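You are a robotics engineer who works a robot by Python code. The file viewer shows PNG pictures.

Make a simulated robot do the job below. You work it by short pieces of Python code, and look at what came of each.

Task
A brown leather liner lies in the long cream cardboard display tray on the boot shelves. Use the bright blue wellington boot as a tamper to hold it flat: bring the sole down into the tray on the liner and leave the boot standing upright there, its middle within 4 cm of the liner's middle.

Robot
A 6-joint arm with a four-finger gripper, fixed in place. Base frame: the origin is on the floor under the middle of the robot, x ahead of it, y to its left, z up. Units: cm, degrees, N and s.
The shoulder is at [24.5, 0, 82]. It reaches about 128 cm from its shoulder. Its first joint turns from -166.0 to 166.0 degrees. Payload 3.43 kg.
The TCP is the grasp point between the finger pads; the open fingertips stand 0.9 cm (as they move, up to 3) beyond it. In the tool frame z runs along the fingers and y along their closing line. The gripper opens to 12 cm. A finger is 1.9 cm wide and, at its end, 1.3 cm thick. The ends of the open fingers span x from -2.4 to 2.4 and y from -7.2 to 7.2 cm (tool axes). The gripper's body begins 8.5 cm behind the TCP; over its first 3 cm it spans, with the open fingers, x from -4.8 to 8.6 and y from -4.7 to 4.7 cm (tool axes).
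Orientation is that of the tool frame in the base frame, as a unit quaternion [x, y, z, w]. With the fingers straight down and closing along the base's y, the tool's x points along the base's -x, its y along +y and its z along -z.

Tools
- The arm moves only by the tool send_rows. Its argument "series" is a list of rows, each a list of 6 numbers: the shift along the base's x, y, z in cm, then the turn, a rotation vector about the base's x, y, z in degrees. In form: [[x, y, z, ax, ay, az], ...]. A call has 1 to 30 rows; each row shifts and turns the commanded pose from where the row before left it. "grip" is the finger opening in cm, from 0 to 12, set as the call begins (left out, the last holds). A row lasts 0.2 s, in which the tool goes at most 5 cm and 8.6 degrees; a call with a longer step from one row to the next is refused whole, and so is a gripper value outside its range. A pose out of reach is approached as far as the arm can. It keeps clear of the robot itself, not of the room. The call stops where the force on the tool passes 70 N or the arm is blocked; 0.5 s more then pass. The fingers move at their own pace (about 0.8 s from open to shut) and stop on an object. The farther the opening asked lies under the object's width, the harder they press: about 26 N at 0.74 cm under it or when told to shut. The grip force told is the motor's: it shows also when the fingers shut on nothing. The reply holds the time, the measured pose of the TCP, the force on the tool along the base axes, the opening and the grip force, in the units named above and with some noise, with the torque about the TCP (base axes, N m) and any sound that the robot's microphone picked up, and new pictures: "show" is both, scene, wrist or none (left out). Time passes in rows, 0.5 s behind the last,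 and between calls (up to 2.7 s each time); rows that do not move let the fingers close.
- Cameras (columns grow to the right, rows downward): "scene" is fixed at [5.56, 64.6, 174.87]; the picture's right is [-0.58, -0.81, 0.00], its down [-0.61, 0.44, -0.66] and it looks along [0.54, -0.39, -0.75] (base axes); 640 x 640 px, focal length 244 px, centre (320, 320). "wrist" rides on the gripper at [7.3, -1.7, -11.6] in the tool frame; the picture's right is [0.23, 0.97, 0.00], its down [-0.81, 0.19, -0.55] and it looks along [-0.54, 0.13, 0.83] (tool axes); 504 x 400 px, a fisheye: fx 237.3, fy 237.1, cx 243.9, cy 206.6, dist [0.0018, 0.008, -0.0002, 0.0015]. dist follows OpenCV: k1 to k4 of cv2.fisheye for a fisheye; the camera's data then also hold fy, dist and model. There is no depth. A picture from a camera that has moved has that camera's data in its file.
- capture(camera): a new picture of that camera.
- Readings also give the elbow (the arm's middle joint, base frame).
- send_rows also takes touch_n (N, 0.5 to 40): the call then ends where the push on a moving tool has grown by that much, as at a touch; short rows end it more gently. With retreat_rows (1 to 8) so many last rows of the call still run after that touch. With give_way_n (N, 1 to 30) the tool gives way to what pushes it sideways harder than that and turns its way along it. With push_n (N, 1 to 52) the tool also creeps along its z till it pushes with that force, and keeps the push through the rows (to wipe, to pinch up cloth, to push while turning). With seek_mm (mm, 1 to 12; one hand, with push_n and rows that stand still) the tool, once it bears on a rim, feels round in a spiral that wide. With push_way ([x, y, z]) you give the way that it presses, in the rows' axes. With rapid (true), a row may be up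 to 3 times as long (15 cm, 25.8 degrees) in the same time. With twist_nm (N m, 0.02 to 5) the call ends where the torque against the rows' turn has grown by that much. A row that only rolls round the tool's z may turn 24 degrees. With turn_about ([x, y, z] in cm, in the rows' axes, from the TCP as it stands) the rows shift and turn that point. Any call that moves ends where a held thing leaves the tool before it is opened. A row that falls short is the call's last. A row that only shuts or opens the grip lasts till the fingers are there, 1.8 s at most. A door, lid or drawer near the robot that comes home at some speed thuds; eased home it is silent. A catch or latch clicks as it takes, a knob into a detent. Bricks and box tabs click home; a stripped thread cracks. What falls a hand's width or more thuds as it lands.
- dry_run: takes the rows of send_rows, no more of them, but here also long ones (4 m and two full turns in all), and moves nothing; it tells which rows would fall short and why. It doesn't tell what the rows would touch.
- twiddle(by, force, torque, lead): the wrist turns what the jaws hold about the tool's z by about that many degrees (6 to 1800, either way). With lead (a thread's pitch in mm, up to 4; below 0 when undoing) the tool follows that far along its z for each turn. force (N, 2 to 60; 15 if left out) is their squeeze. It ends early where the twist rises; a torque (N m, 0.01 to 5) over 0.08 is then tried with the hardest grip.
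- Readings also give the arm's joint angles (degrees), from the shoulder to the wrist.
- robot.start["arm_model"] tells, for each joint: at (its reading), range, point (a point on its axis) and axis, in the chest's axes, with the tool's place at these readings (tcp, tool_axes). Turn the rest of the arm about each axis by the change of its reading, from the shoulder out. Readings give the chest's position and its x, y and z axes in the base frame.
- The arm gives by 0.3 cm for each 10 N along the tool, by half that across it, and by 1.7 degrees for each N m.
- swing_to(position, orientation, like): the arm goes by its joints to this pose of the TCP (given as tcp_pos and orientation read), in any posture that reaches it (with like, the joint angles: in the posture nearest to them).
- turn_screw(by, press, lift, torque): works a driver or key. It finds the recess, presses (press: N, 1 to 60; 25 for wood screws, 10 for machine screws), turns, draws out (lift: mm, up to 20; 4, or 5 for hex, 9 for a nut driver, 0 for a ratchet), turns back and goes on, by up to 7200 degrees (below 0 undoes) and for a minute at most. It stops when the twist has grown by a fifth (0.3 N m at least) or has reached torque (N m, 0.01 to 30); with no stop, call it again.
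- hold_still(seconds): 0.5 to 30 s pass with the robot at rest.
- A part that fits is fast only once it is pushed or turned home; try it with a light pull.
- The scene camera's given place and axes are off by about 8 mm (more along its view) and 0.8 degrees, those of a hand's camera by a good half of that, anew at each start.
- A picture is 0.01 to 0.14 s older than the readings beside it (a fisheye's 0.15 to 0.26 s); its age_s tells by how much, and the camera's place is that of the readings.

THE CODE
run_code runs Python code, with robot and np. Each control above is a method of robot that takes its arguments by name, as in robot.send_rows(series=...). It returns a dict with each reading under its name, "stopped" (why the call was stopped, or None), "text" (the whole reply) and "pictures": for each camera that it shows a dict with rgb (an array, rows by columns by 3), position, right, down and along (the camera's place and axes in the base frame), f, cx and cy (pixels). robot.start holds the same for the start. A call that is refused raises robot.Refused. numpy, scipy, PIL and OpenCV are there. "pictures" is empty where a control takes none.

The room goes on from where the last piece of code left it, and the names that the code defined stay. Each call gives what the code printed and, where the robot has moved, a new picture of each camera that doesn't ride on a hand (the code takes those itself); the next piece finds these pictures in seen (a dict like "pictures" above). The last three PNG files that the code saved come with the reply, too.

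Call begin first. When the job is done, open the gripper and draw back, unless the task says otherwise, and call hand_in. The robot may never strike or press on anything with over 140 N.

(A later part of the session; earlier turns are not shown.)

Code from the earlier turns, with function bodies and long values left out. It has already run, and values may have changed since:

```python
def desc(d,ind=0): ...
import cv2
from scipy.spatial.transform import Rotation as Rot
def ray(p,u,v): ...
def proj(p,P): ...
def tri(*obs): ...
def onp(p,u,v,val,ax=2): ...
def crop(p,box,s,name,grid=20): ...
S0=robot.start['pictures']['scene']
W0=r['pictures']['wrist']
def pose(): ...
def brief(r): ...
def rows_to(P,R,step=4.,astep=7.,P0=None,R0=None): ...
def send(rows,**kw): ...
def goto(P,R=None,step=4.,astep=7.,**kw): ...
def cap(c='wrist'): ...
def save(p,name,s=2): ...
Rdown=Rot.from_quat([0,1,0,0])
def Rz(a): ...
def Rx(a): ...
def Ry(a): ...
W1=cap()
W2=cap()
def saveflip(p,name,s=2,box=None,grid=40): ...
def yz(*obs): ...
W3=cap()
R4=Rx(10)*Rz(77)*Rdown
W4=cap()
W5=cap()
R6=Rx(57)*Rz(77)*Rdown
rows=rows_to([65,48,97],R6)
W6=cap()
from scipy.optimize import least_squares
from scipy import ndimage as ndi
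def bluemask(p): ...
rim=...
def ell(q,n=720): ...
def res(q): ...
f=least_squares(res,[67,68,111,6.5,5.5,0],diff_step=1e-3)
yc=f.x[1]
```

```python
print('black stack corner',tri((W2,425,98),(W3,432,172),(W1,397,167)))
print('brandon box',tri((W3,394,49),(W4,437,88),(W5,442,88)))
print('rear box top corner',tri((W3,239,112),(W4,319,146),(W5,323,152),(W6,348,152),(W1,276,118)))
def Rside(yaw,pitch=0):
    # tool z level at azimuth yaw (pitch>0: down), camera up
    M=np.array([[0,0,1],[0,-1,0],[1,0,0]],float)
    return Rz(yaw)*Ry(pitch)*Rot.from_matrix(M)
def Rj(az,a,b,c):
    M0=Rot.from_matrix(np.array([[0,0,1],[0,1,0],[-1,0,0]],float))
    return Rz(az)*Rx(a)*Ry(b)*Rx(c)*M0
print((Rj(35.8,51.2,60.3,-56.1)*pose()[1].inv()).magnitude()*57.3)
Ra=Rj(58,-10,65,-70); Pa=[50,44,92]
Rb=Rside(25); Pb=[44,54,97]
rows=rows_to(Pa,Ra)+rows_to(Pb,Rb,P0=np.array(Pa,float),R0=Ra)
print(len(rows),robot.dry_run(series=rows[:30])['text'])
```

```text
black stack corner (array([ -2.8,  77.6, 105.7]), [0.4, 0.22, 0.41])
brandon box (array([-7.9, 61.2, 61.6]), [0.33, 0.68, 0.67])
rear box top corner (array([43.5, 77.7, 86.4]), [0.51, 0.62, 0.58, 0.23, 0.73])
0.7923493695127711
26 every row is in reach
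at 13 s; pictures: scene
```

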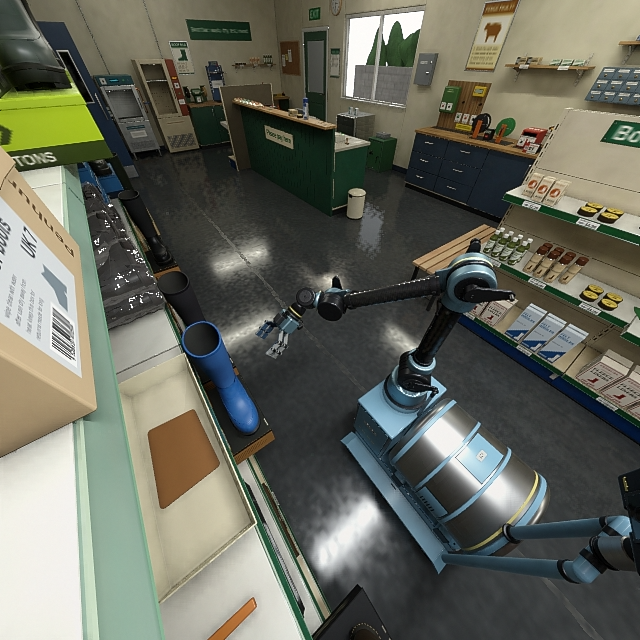

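```python
r=goto(Pa,Ra)
r=goto(Pb,Rb)
W7=cap(); save(W7,'w.png')
```

```text
{'t': 16.2, 'tcp_pos': [50.22, 43.88, 92.19], 'orientation': [0.883, -0.409, 0.109, -0.204], 'force': [0.7, -0.8, 0.3], 'torque': [0.01, -0.01, 0.01], 'gripper_width': 11.96, 'grip_force': 0.1, 'joint angles': [-67.5, -12.4, 0.0, 111.6, -15.1, 67.0, -59.8], 'elbow': [20.37, -9.77, 130.7], 'stopped': None}
{'t': 19.6, 'tcp_pos': [43.97, 53.99, 96.9], 'orientation': [0.69, 0.156, 0.69, -0.152], 'force': [0.5, -0.3, 0.4], 'torque': [-0.01, -0.01, -0.01], 'gripper_width': 11.96, 'grip_force': 0.1, 'joint angles': [-95.0, 6.9, 0.0, 140.7, -90.7, 70.0, -90.3], 'elbow': [23.96, 5.71, 131.34], 'stopped': None}
at 20 s; pictures: scene, w.png
```

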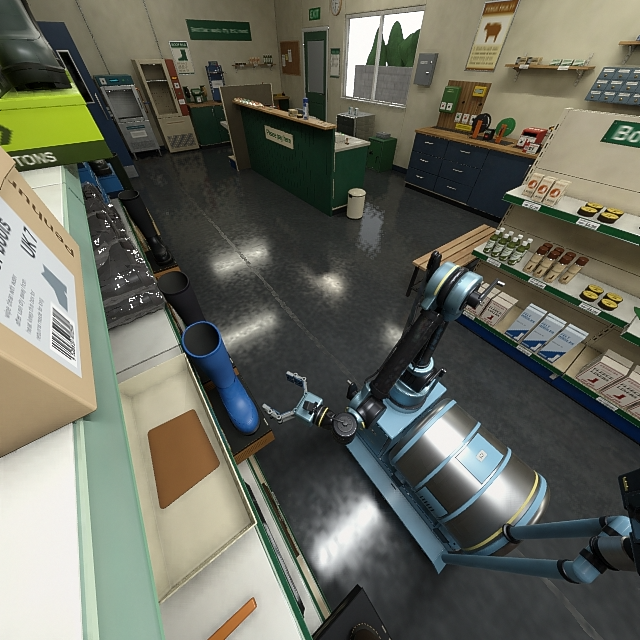

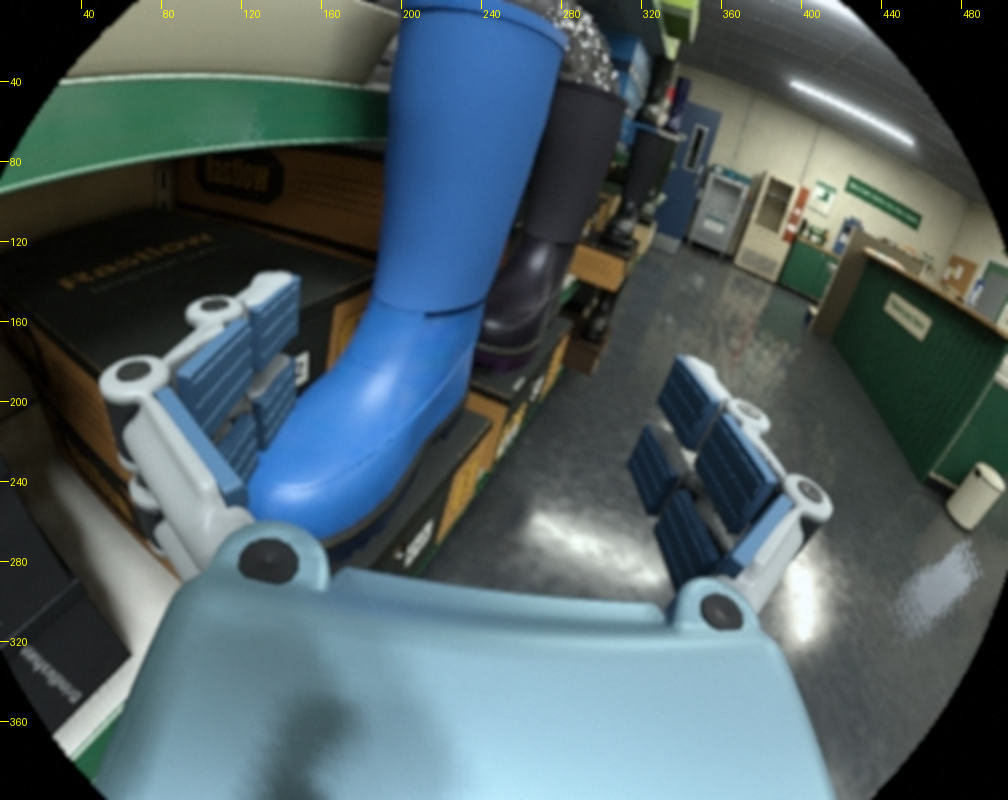

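```python
Rg=Rside(10)
r=goto([48,63.5,95],Rg,step=2.5,astep=4)
W8=cap(); save(W8,'w.png')
def edges(p,rows,u0):
    m=bluemask2(p); out=[]
    for v in rows:
        a=b=u0(v) if callable(u0) else u0
        if not m[v,a]: continue
        while m[v,a-1]: a-=1
        while m[v,b+1]: b+=1
        out.append((v,a-.5,b+.5))
    return out
def bluemask2(p):
    a=p['rgb'].astype(float); return (a[...,2]-a[...,0]>42)&(a[...,2]>75)
```

```text
{'t': 21.2, 'tcp_pos': [48.11, 63.46, 95.1], 'orientation': [0.704, 0.057, 0.705, -0.061], 'force': [0.0, -0.2, 0.1], 'torque': [0.05, 0.03, 0.01], 'gripper_width': 11.96, 'grip_force': 0.0, 'joint angles': [-91.5, 23.0, 0.0, 137.3, -90.8, 81.9, -89.7], 'elbow': [23.77, 19.53, 127.9], 'stopped': None}
at 21 s; pictures: scene, w.png
```

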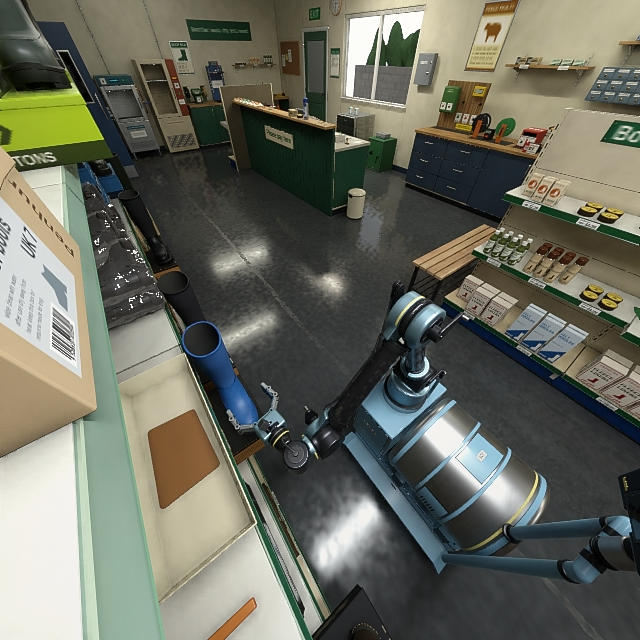

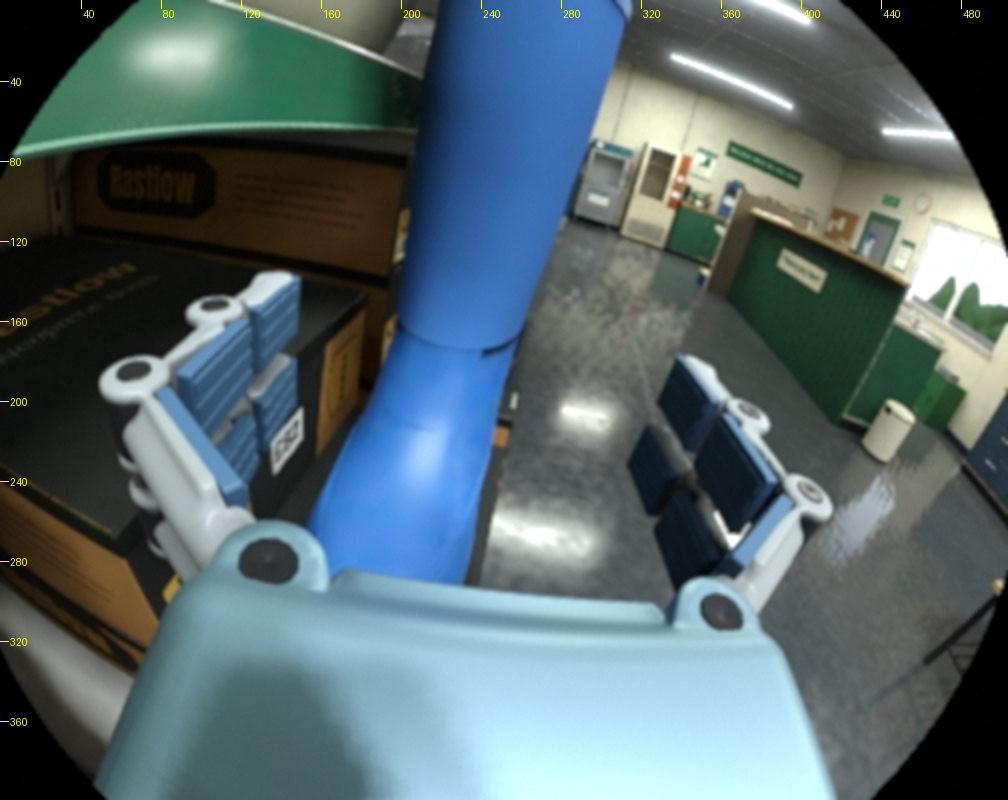

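```python
for nm,p,u0,rows in [('W8',W8,lambda v:int(255-v*0.15),range(20,200,12)),('W7',W7,lambda v:int(235-v*0.13),range(20,170,15))]:
    for v,a,b in edges(p,rows,u0):
        A=onp(p,a,v,67.1,0);B=onp(p,b,v,67.1,0);print(nm,v,a,b,A,B)
crop(W8,(170,0,330,220),5,'w.png')
print(onp(W8,100,62,73.5,1),onp(W8,100,3,74,1), yz((W8,100,62),(W6,300,227),(W4,280,164.5),(W7,100,77)))
```

```text
W8 20 222.5 310.5 [ 67.1  72.4 108.1] [ 67.1  62.1 110.6]
W8 32 221.5 306.5 [ 67.1  72.2 106.5] [ 67.1  62.1 109. ]
W8 44 221.5 302.5 [ 67.1  71.8 104.9] [ 67.1  62.2 107.3]
W8 56 221.5 298.5 [ 67.1  71.5 103.4] [ 67.1  62.3 105.6]
W8 68 218.5 294.5 [ 67.1  71.5 101.7] [ 67.1  62.3 104. ]
W8 80 215.5 291.5 [ 67.1  71.6 100.1] [ 67.1  62.3 102.4]
W8 92 213.5 287.5 [67.1 71.5 98.5] [ 67.1  62.4 100.8]
W8 104 211.5 283.5 [67.1 71.5 96.8] [67.1 62.4 99.2]
W8 116 208.5 278.5 [67.1 71.6 95.1] [67.1 62.6 97.5]
W8 128 205.5 274.5 [67.1 71.7 93.4] [67.1 62.7 95.8]
W8 140 203.5 269.5 [67.1 71.7 91.6] [67.1 62.9 94. ]
W8 152 200.5 264.5 [67.1 71.8 89.7] [67.1 63.1 92.2]
W8 164 201.5 260.5 [67.1 71.4 87.9] [67.1 63.1 90.3]
W8 176 193.5 257.5 [67.1 72.3 85.6] [67.1 63.1 88.4]
W8 188 188.5 253.5 [67.1 72.9 83.3] [67.1 63.2 86.4]
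W7 20 199.5 283.5 [ 67.1  76.7 111.1] [ 67.1  62.6 112.8]
W7 35 196.5 279.5 [ 67.1  76.6 108.3] [ 67.1  62.6 110.4]
W7 50 195.5 275.5 [ 67.1  76.1 105.7] [ 67.1  62.6 108. ]
W7 65 195.5 271.5 [ 67.1  75.5 103.1] [ 67.1  62.5 105.6]
W7 80 194.5 266.5 [ 67.1  75.1 100.5] [ 67.1  62.6 103.2]
W7 95 193.5 261.5 [67.1 74.7 97.8] [ 67.1  62.8 100.8]
W7 110 191.5 256.5 [67.1 74.6 95.1] [67.1 62.9 98.3]
W7 125 189.5 250.5 [67.1 74.5 92.4] [67.1 63.2 95.8]
W7 140 186.5 246.5 [67.1 74.6 89.4] [67.1 63.3 93.2]
W7 155 182.5 241.5 [67.1 75.1 86.2] [67.1 63.4 90.5]
[ 47.8  73.5 101.9] [ 47.7  74.  105.4] (array([ 73.1, 101.4]), [0.47, 0.51, 0.11, 0.1])
at 21 s; pictures: w.png
```

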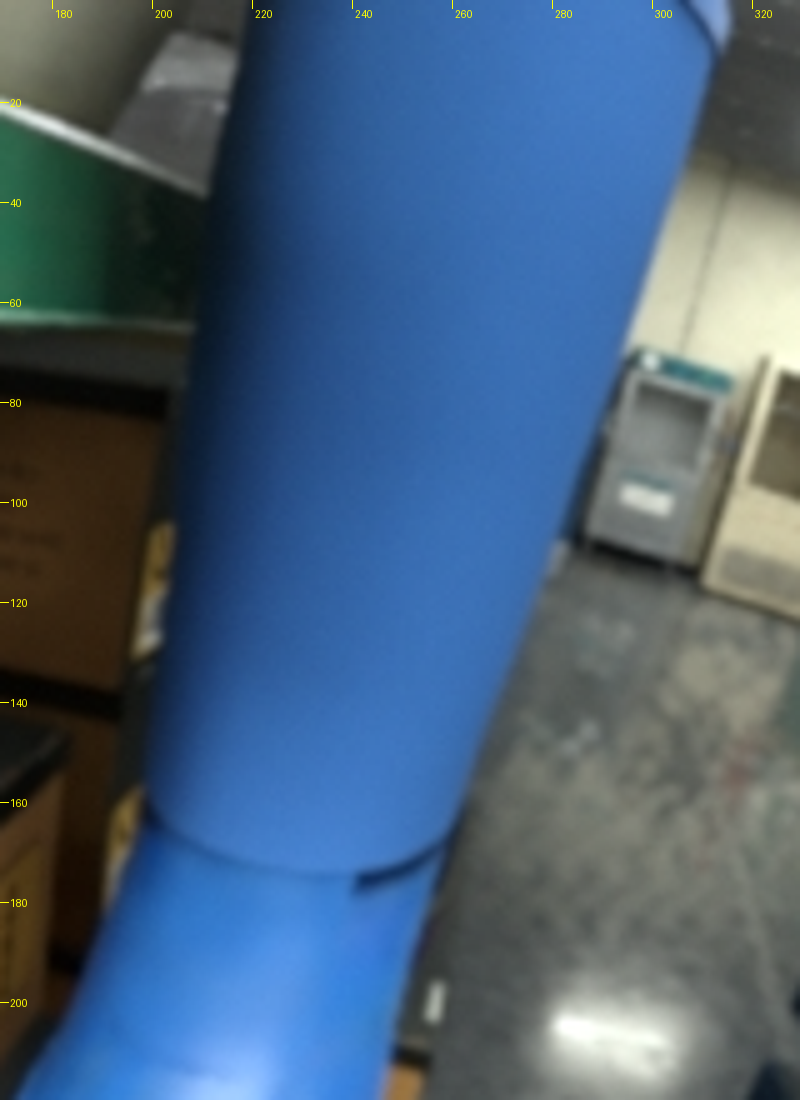

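```python
G=np.array([67.2,67.45,93.3]); a=Rg.apply([0,0,1])
r=goto(G-a*13,Rg,step=2)
r=goto(G-a*6,Rg,step=1,touch_n=3)
W9=cap(); save(W9,'w.png')
S=cap('scene'); crop(S,(160,300,340,480),5,'s.png')
```

```text
{'t': 22.3, 'tcp_pos': [54.54, 65.17, 93.21], 'orientation': [0.706, 0.064, 0.703, -0.063], 'force': [0.5, -0.9, 0.6], 'torque': [0.02, -0.02, 0.02], 'gripper_width': 11.96, 'grip_force': 0.0, 'joint angles': [-85.5, 25.9, 0.0, 138.4, -90.5, 75.3, -90.0], 'elbow': [26.28, 21.78, 126.74], 'stopped': None}
{'t': 25.5, 'tcp_pos': [61.13, 66.41, 93.3], 'orientation': [0.706, 0.062, 0.703, -0.062], 'force': [-0.4, 0.6, 0.4], 'torque': [0.0, 0.01, 0.03], 'gripper_width': 11.96, 'grip_force': 0.1, 'joint angles': [-79.6, 27.5, 0.0, 136.8, -90.5, 69.3, -90.0], 'elbow': [28.4, 22.45, 126.28], 'stopped': None}
at 26 s; pictures: scene, w.png, s.png
```

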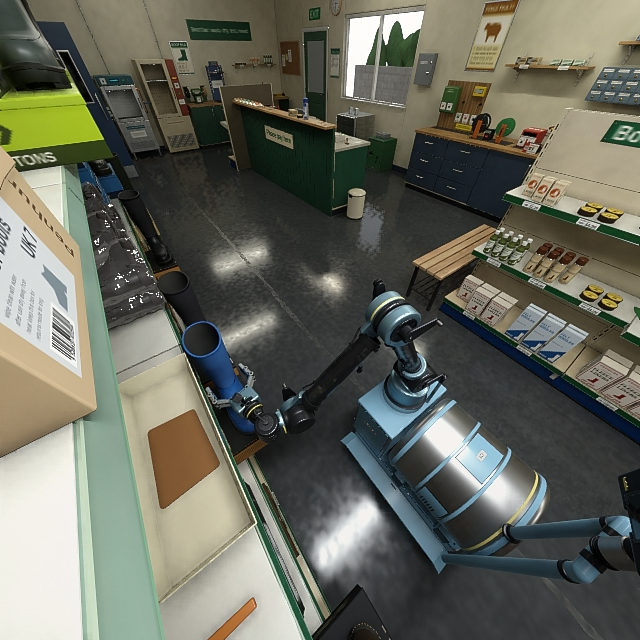

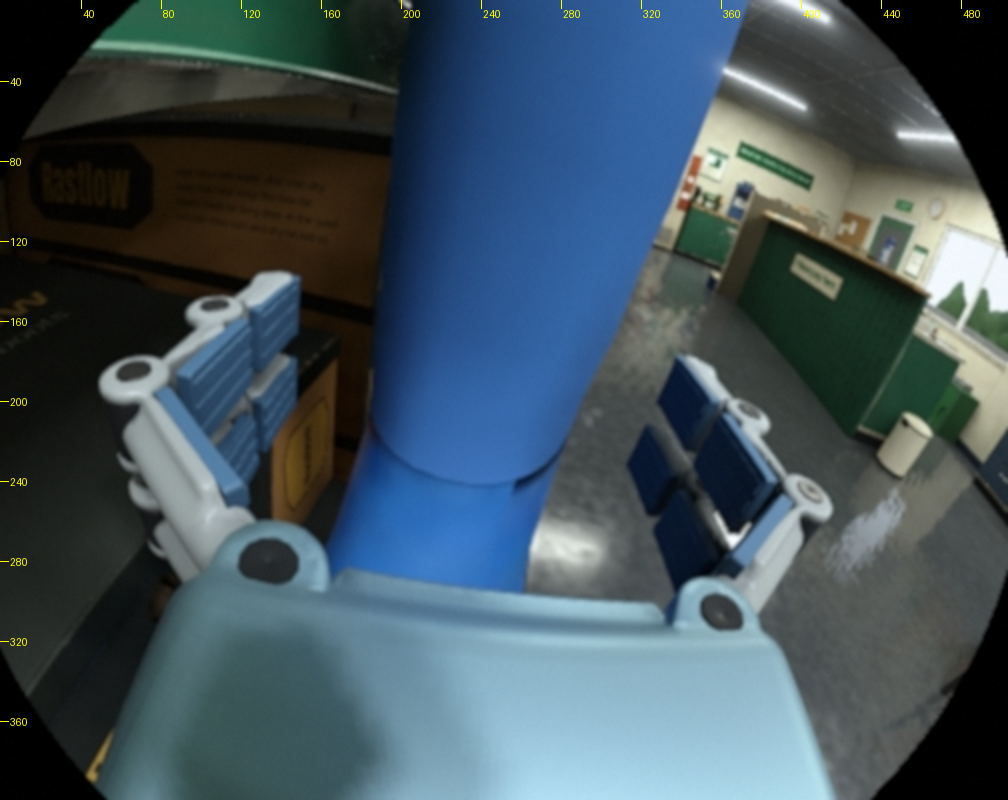

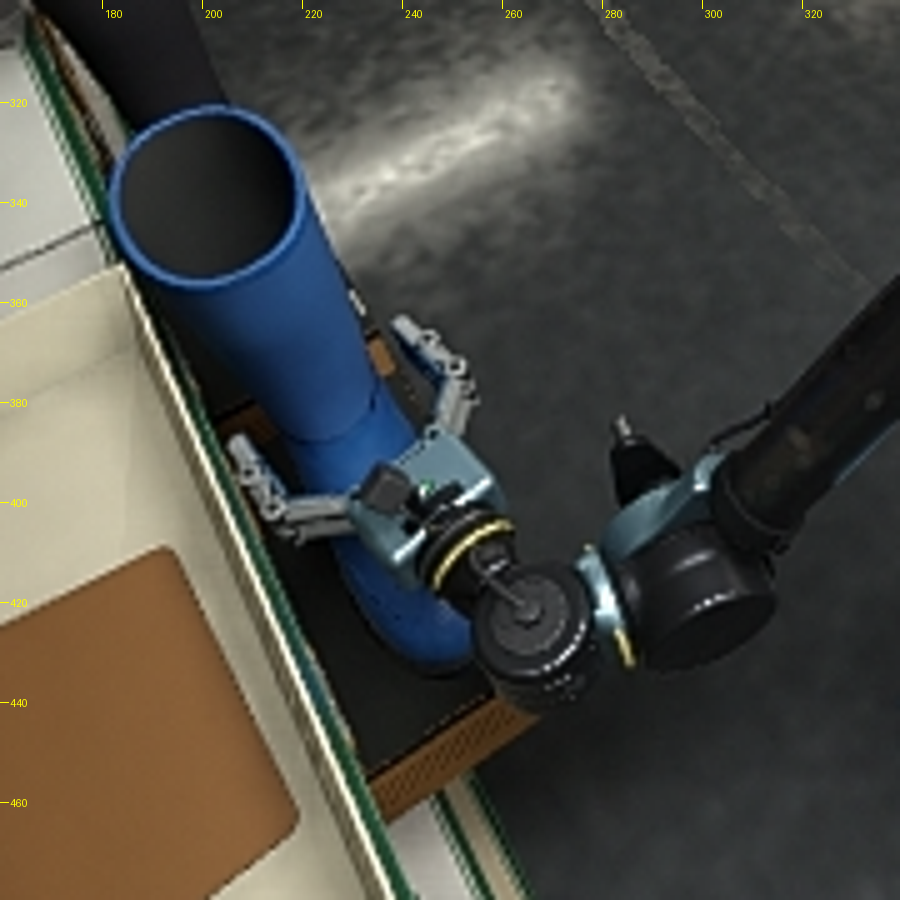

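```python
r=goto(G,Rg,step=0.7,touch_n=3)
W10=cap(); save(W10,'w.png')
S=cap('scene'); crop(S,(160,300,340,480),5,'s.png')
```

```text
{'t': 28.3, 'tcp_pos': [67.13, 67.59, 93.28], 'orientation': [0.703, 0.063, 0.706, -0.06], 'force': [-0.3, 0.5, 0.3], 'torque': [0.0, -0.01, -0.01], 'gripper_width': 11.96, 'grip_force': 0.0, 'joint angles': [-74.7, 29.8, 0.0, 135.5, -91.2, 64.8, -90.0], 'elbow': [31.35, 23.68, 125.08], 'stopped': None}
at 28 s; pictures: scene, w.png, s.png
```

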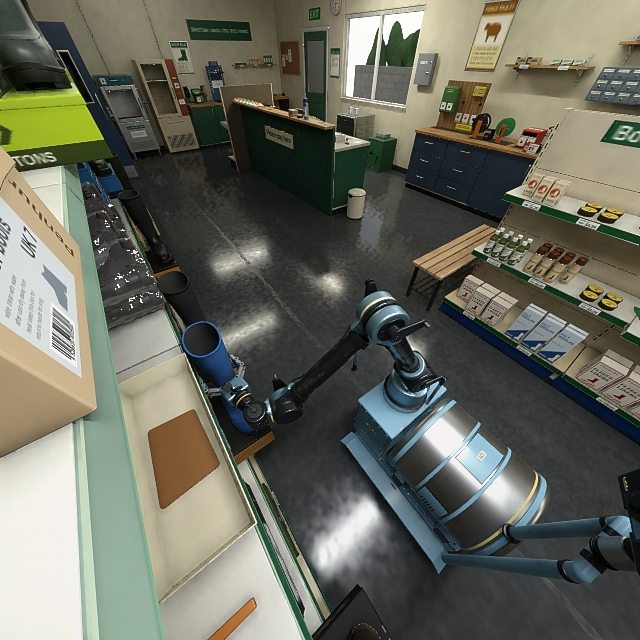

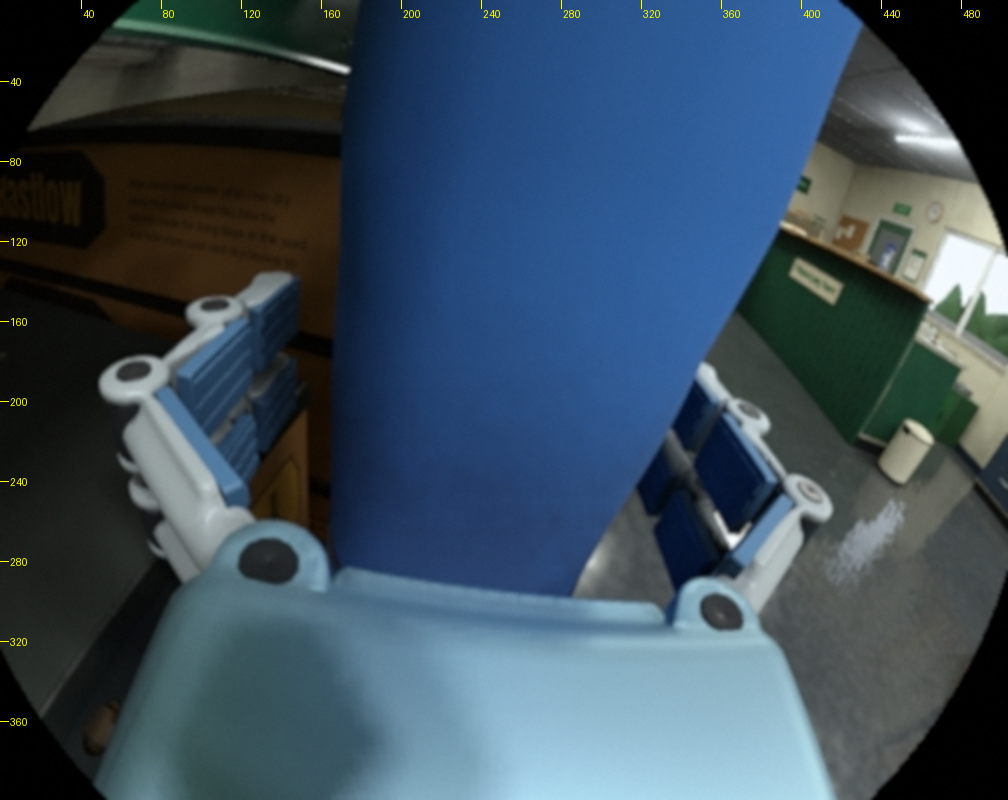

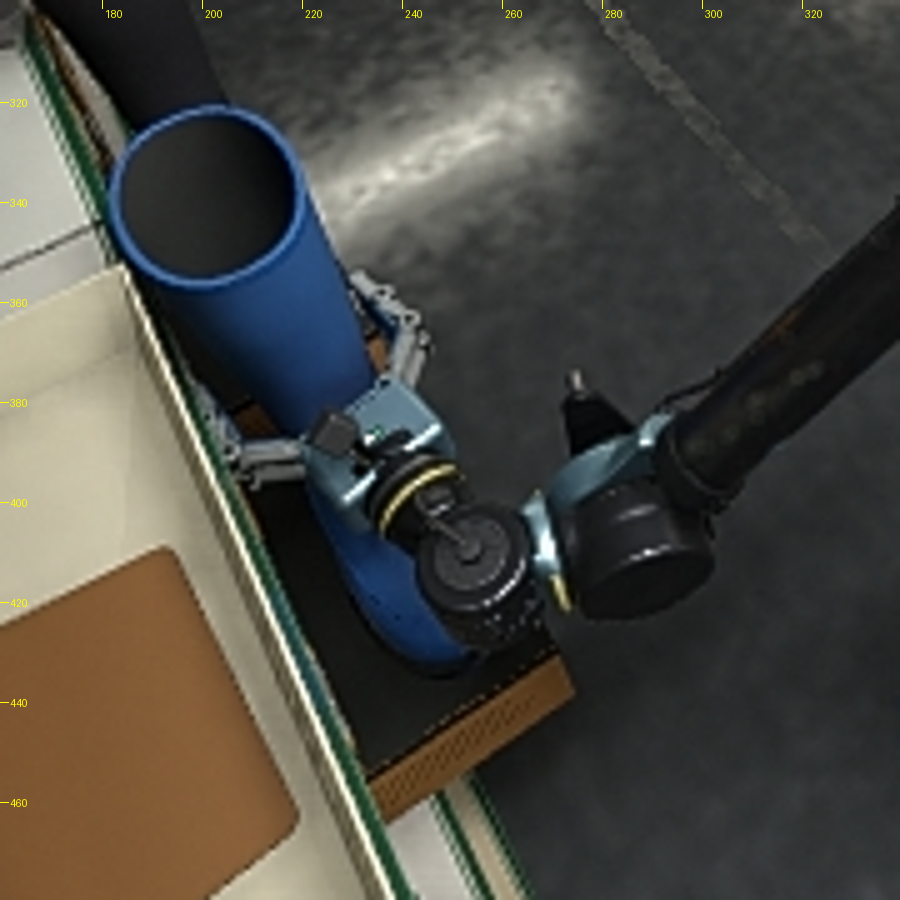

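```python
obs=[(W10,167,185),(W10,336,208),(W9,186,170),(W9,303,176),(W8,202,125),(W8,273,132),(W7,188.5,125),(W7,250.5,128),(W6,179.5,183),(W6,267.5,183)]
def res(q):
    o=[]
    for p,u,v in obs:
        c,d=ray(p,u,v); n=np.array([-d[1],d[0]]);n/=np.linalg.norm(n)
        o.append(abs(n@(q[:2]-c[:2]))-np.hypot(q[2]*n[0],q[3]*n[1]))
    return o
f=least_squares(res,[67,67.5,6.1,4.6]);print(f.x.round(2),np.round(f.fun,2))
for p,u,v in obs:
    c,d=ray(p,u,v); t=(np.r_[f.x[:2]]-c[:2])@d[:2]/(d[:2]@d[:2]); print((c+t*d).round(1))
```

```text
[67.03 67.53  6.29  4.45] [-0.3  -0.06 -0.17  0.19 -0.12  0.37  0.7  -0.52  0.15 -0.24]
[65.2 71.7 94. ]
[65.2 63.2 95.6]
[65.5 71.8 92.1]
[66.1 62.9 94.1]
[65.8 71.9 94. ]
[67.  62.7 95.2]
[63.7 72.3 93.5]
[68.5 63.6 94.9]
[73.1 65.8 94.3]
[61.  66.9 94.2]
at 28 s; pictures: none, as the robot has not moved
```

```python
Z=[[0,0,0,0,0,0]]
r=send(Z*3,grip=10.2)
r=send(Z*4,grip=9.2)
r=send(Z*5,grip=0)
W11=cap(); save(W11,'w.png')
S=cap('scene'); crop(S,(160,300,340,480),5,'s.png')
```

```text
{'t': 29.3, 'tcp_pos': [67.19, 67.55, 93.27], 'orientation': [0.703, 0.064, 0.706, -0.062], 'force': [1.7, -3.0, 0.6], 'torque': [0.0, -0.05, 0.0], 'gripper_width': 10.21, 'grip_force': 1.3, 'joint angles': [-74.6, 29.8, 0.0, 135.5, -91.1, 64.7, -89.9], 'elbow': [30.91, 23.82, 125.12], 'stopped': None}
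{'t': 30.5, 'tcp_pos': [67.08, 67.44, 93.28], 'orientation': [0.703, 0.062, 0.706, -0.059], 'force': [-0.8, -2.0, 3.1], 'torque': [-0.01, -0.06, 0.21], 'gripper_width': 9.5, 'grip_force': 9.5, 'joint angles': [-74.6, 29.7, 0.0, 135.5, -91.0, 64.9, -89.9], 'elbow': [31.12, 23.71, 125.42], 'stopped': None}
{'t': 32.3, 'tcp_pos': [67.1, 67.46, 93.28], 'orientation': [0.703, 0.061, 0.706, -0.059], 'force': [-0.2, -2.5, 3.9], 'torque': [-0.01, 0.0, -0.29], 'gripper_width': 9.5, 'grip_force': 24.0, 'joint angles': [-74.6, 29.7, 0.0, 135.5, -91.1, 64.9, -89.9], 'elbow': [31.12, 23.71, 125.42], 'stopped': None}
at 32 s; pictures: scene, w.png, s.png
```

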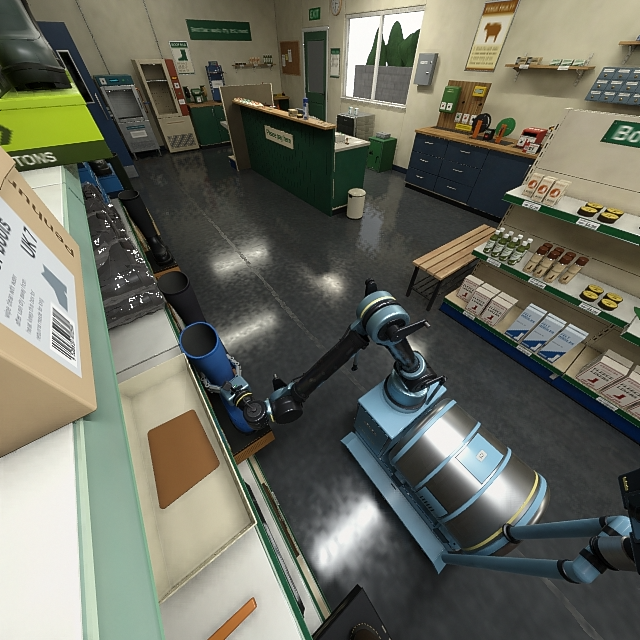

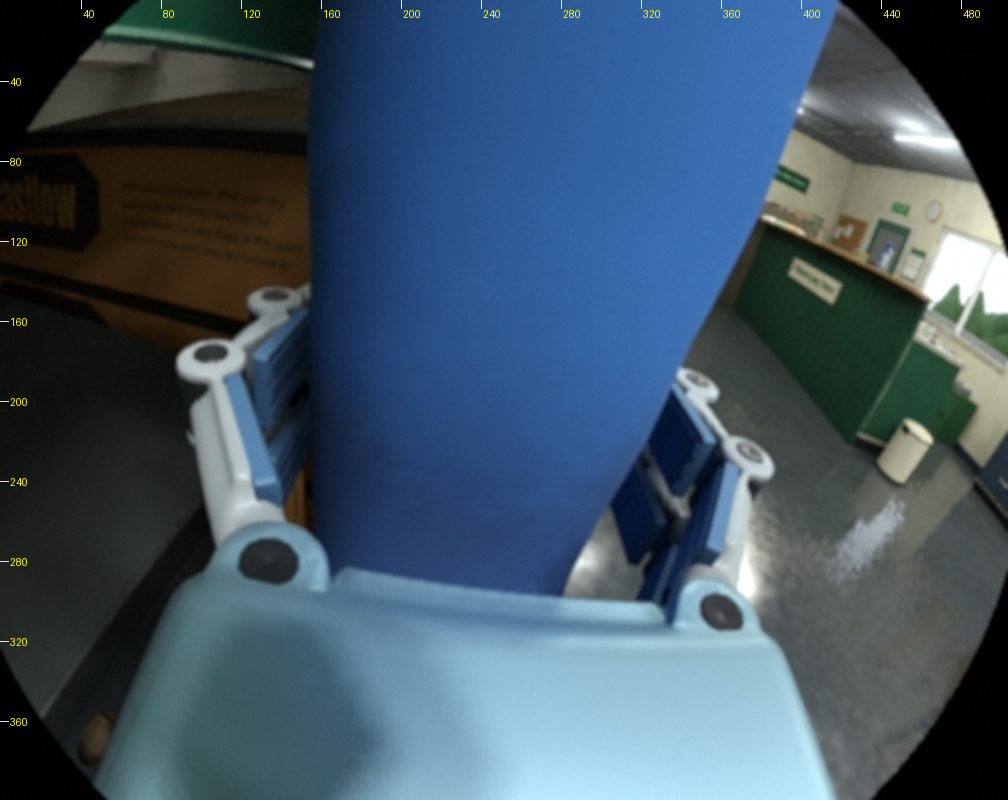

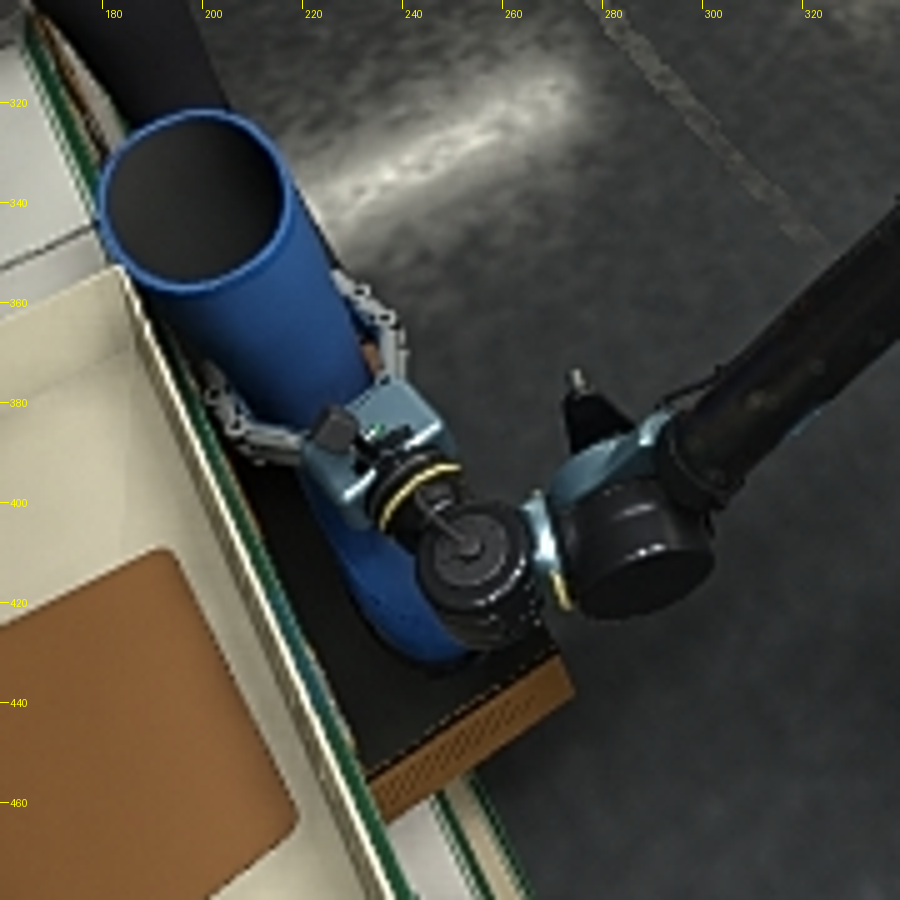

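```python
r=send([[0,-0.15,0.3,0,0,0]]*3+[[0,-0.3,0.3,0,0,0]]*4+Z*4)
W12=cap(); save(W12,'w.png')
S=cap('scene'); crop(S,(160,300,340,480),5,'s.png')
```

```text
{'t': 35.4, 'tcp_pos': [67.15, 65.95, 95.4], 'orientation': [0.701, 0.062, 0.709, -0.059], 'force': [0.2, 1.1, -8.5], 'torque': [0.01, -0.25, -0.06], 'gripper_width': 9.4, 'grip_force': 22.9, 'joint angles': [-74.3, 26.7, 0.0, 134.1, -91.5, 64.5, -89.8], 'elbow': [30.61, 21.52, 126.19], 'stopped': None}
at 35 s; pictures: scene, w.png, s.png
```

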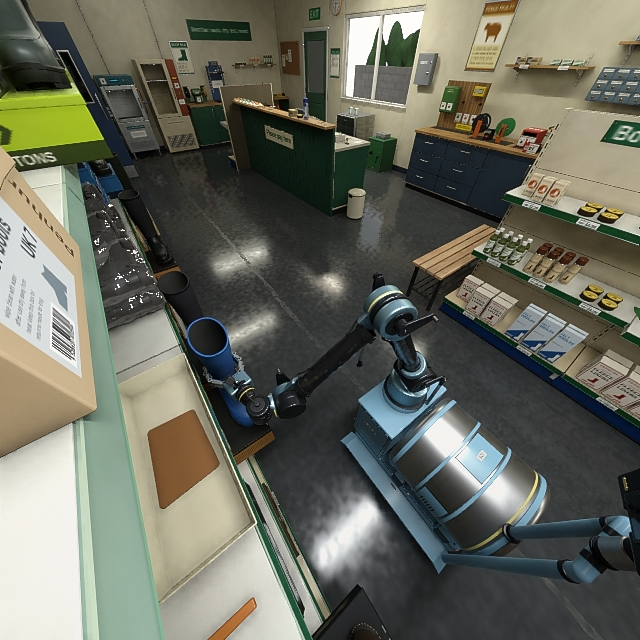

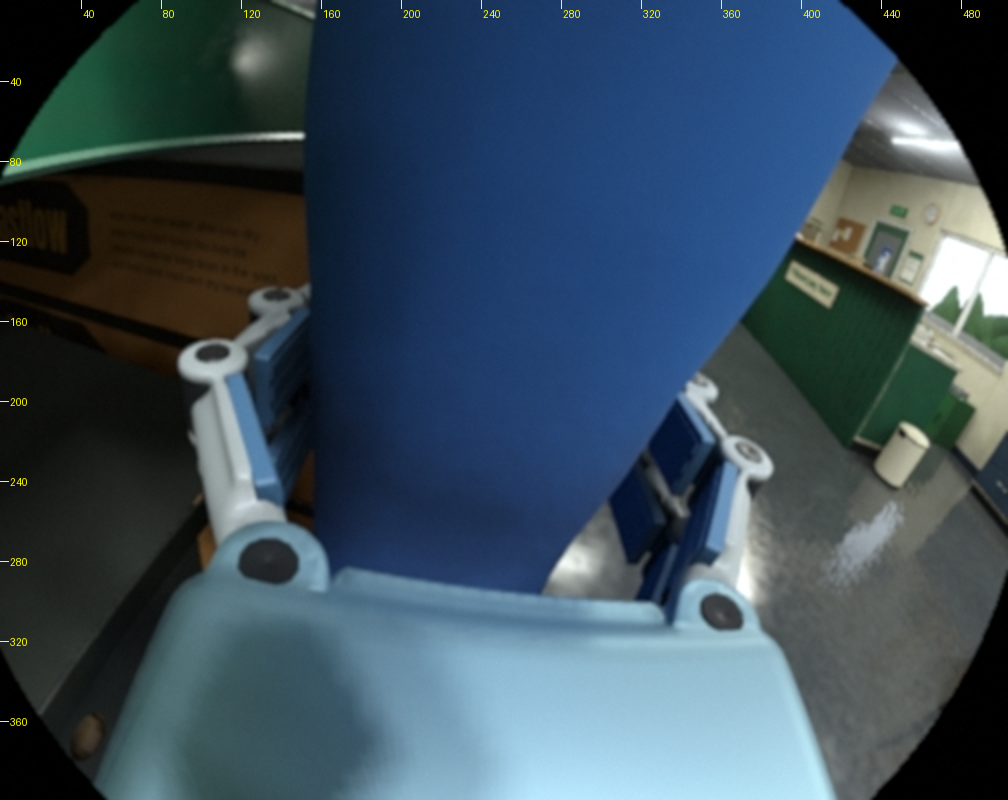

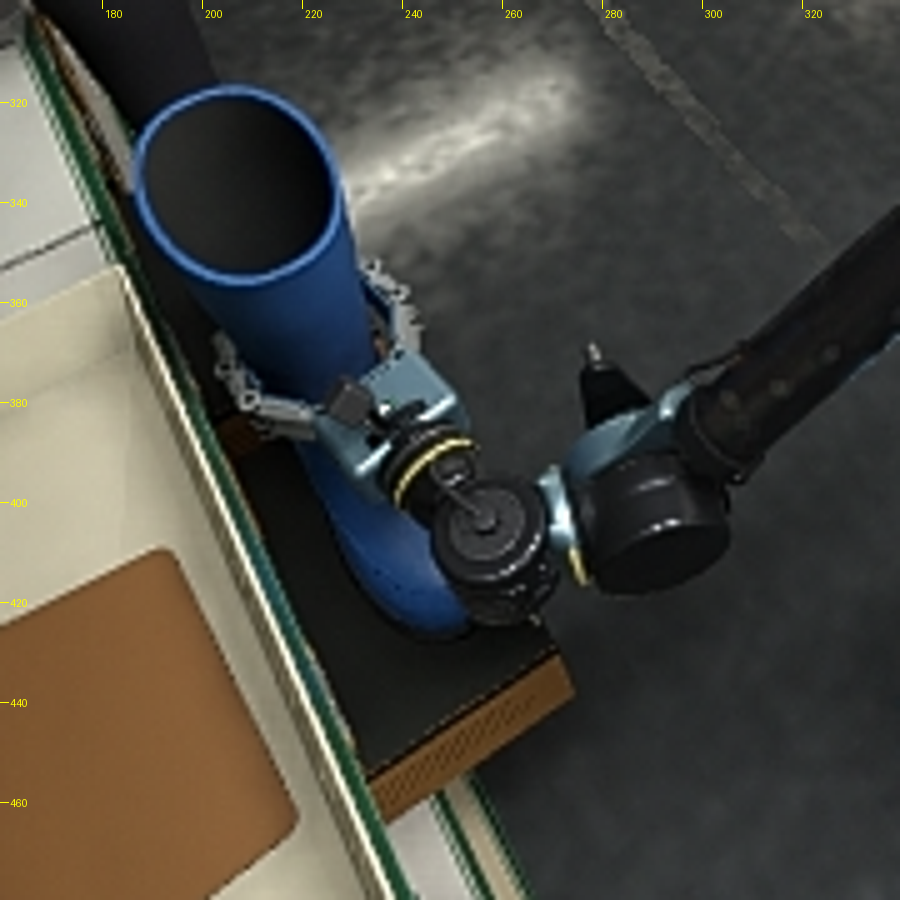

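```python
r=send([[0,0,0.3,0,0,0]]*5+Z*6)
W13=cap(); save(W13,'w.png')
S13=cap('scene'); crop(S13,(160,300,340,480),5,'s.png')
print(edges(W12,range(20,280,40),250));print(edges(W13,range(20,280,40),250))
```

```text
{'t': 37.6, 'tcp_pos': [67.11, 65.93, 97.01], 'orientation': [0.704, 0.06, 0.705, -0.06], 'force': [0.2, 1.0, -8.6], 'torque': [-0.04, -0.11, -0.02], 'gripper_width': 9.23, 'grip_force': 24.5, 'joint angles': [-74.3, 25.2, 0.0, 131.9, -91.0, 64.5, -89.7], 'elbow': [30.4, 20.53, 127.04], 'stopped': None}
[(20, 205.5, 440.5), (60, 197.5, 430.5), (100, 200.5, 407.5), (140, 197.5, 384.5), (180, 189.5, 353.5), (220, 196.5, 324.5), (260, 190.5, 293.5)]
[]
at 38 s; pictures: scene, w.png, s.png
```

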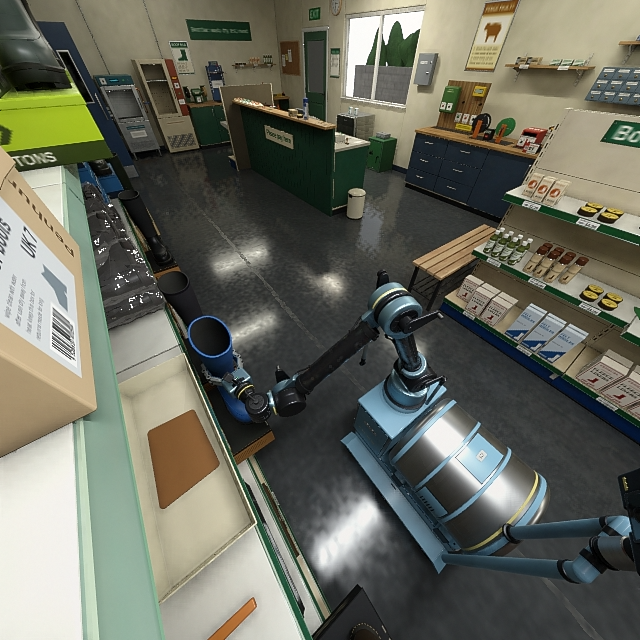

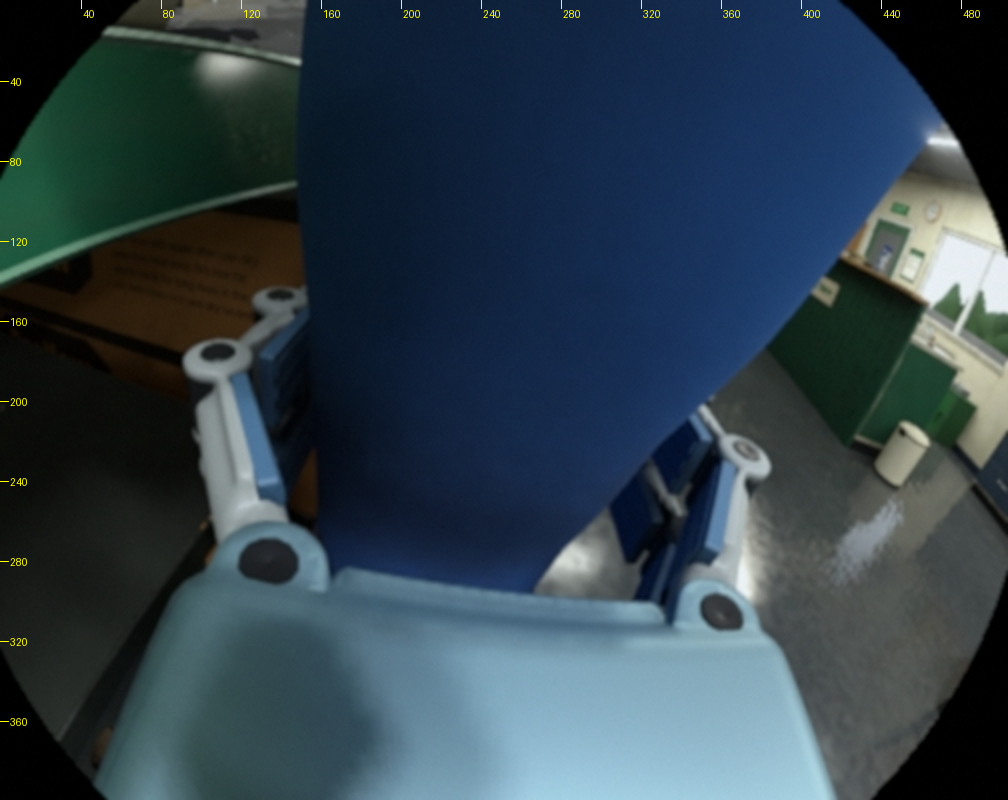

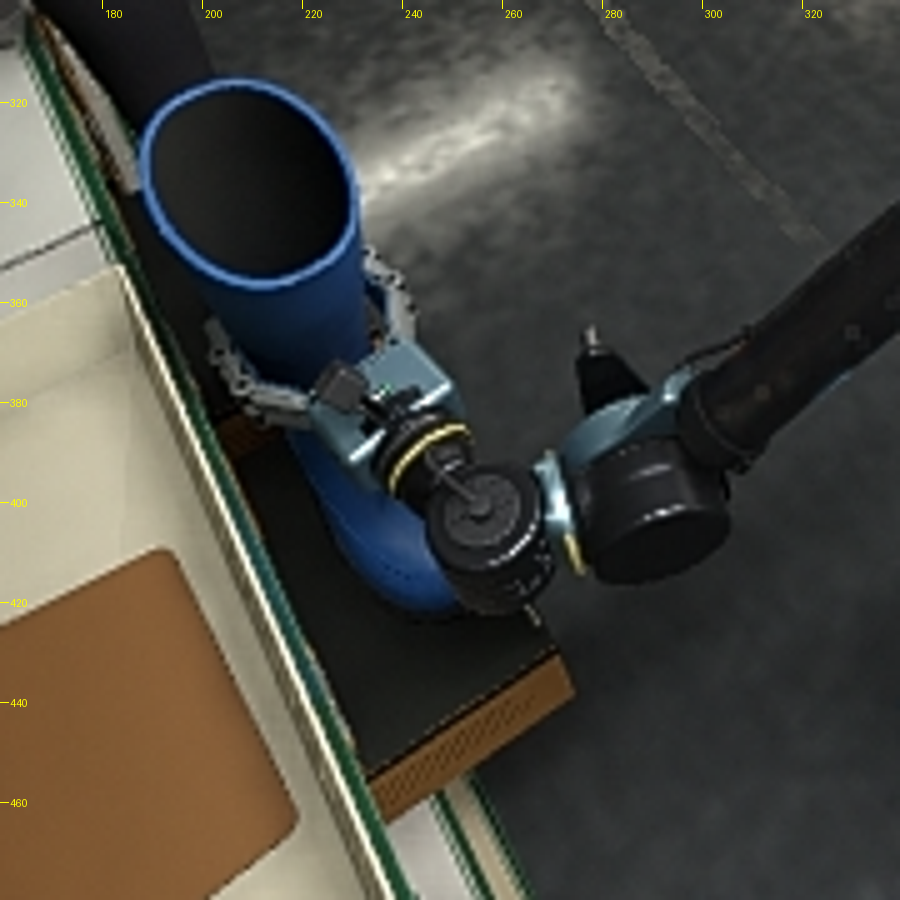

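```python
def rimfit(S,seed,show=None):
    a=cv2.resize(S['rgb'],None,fx=4,fy=4,interpolation=cv2.INTER_CUBIC).astype(float)
    bl=(a[...,2]-a[...,0])
    m=bl<45
    lab,n=ndi.label(m); reg=lab==lab[int(seed[1]*4),int(seed[0]*4)]
    reg=ndi.binary_fill_holes(reg)
    c=max(cv2.findContours(reg.astype(np.uint8),cv2.RETR_EXTERNAL,cv2.CHAIN_APPROX_NONE)[0],key=len)[:,0,:]
    return (c[::6]+.5)/4-.5
def ringres(S,pts,C,R,ab):
    n=R.apply([0,0,1]); o=[]
    for u,v in pts:
        c,d=ray(S,u,v); X=c+d*((C-c)@n)/(d@n); l=R.inv().apply(X-C)
        o.append((np.hypot(l[0]/ab[0],l[1]/ab[1])-1)*6)
    return np.array(o)
p0=rimfit(S0,(201,339)); print(len(p0),p0.mean(0))
f0=least_squares(lambda q:ringres(S0,p0,np.array([q[0],q[1],111.7]),Rz(q[4]),q[2:4]),[67,67.5,7,5.3,0]);print(f0.x.round(2),f0.fun.std())
AB=f0.x[2:4]; OFF=np.r_[f0.x[:2]-[67.2,67.45],0]
def bootpose(S,seed,P,R):
    pts=rimfit(S,seed)
    piv=P+R.apply([2,0,0])
    def rr(q):
        Rb=Rz(q[2])*Rx(q[1])*Ry(q[0])
        return np.r_[ringres(S,pts,piv+Rb.apply([0,0,16.4+q[3]])+OFF,Rb,AB),q[3]*0.5]
    f=least_squares(rr,[0,0,0,0]); print('pitch(neg=toe down), roll, yaw, slide',f.x.round(2),'rms',f.fun.std().round(3),len(pts))
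    return f.x
bootpose(S0,(201,339),G,Rg)
q=bootpose(S13,(210,336),*pose())
```

```text
64 [200.8515625 338.5546875]
[67.34 67.94  7.22  5.07  0.79] 0.0534518919165047
pitch(neg=toe down), roll, yaw, slide [-0.    0.    0.79  0.  ] rms 0.053 64
pitch(neg=toe down), roll, yaw, slide [-13.12   2.84   6.06  -0.06] rms 0.063 72
at 38 s; pictures: none, as the robot has not moved
```

```python
r=send([[0,-0.35,0.1,0,0,0]]*4+Z*4)
S=cap('scene'); bootpose(S,(214,334),*pose())
ax=Rz(10).apply([0,1,0])
for i in range(3):
    r=send([[0,0,0,*(ax*1.0)]]*4+Z*4)
    S=cap('scene'); bootpose(S,(214,334),*pose())
W14=cap(); save(W14,'w.png')
crop(S,(160,300,340,480),5,'s.png')
```

```text
{'t': 39.3, 'tcp_pos': [67.15, 64.43, 97.32], 'orientation': [0.704, 0.058, 0.705, -0.061], 'force': [0.4, 0.7, -8.2], 'torque': [0.03, -0.09, -0.08], 'gripper_width': 9.2, 'grip_force': 24.0, 'joint angles': [-73.9, 23.9, 0.0, 132.2, -90.9, 64.4, -89.5], 'elbow': [30.09, 19.31, 127.44], 'stopped': None}
pitch(neg=toe down), roll, yaw, slide [-14.1    2.62   6.72  -0.13] rms 0.062 72
{'t': 41.0, 'tcp_pos': [67.15, 64.45, 97.37], 'orientation': [0.727, 0.063, 0.681, -0.057], 'force': [0.3, 1.6, -7.5], 'torque': [0.05, -0.08, -0.07], 'gripper_width': 9.09, 'grip_force': 20.9, 'joint angles': [-73.9, 22.5, 0.0, 130.1, -86.7, 64.2, -91.8], 'elbow': [29.97, 18.15, 128.09], 'stopped': None}
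pitch(neg=toe down), roll, yaw, slide [-14.22   1.9    8.76  -0.3 ] rms 0.061 72
{'t': 42.7, 'tcp_pos': [67.07, 64.46, 97.27], 'orientation': [0.752, 0.063, 0.654, -0.059], 'force': [-0.7, 1.3, -9.2], 'torque': [0.14, 0.0, -0.15], 'gripper_width': 8.92, 'grip_force': 22.6, 'joint angles': [-73.7, 21.1, 0.0, 127.9, -82.0, 64.0, -93.3], 'elbow': [29.37, 17.02, 128.78], 'stopped': None}
pitch(neg=toe down), roll, yaw, slide [-14.04   2.27  10.91  -0.31] rms 0.072 71
{'t': 44.4, 'tcp_pos': [67.21, 64.48, 97.37], 'orientation': [0.772, 0.066, 0.629, -0.053], 'force': [1.0, -0.3, -10.5], 'torque': [-0.01, -0.34, 0.02], 'gripper_width': 8.92, 'grip_force': 22.3, 'joint angles': [-73.5, 20.2, 0.0, 125.9, -77.9, 64.2, -95.5], 'elbow': [29.21, 16.42, 128.65], 'stopped': None}
pitch(neg=toe down), roll, yaw, slide [-11.36   1.24  11.67  -0.53] rms 0.069 70
at 44 s; pictures: scene, w.png, s.png
```

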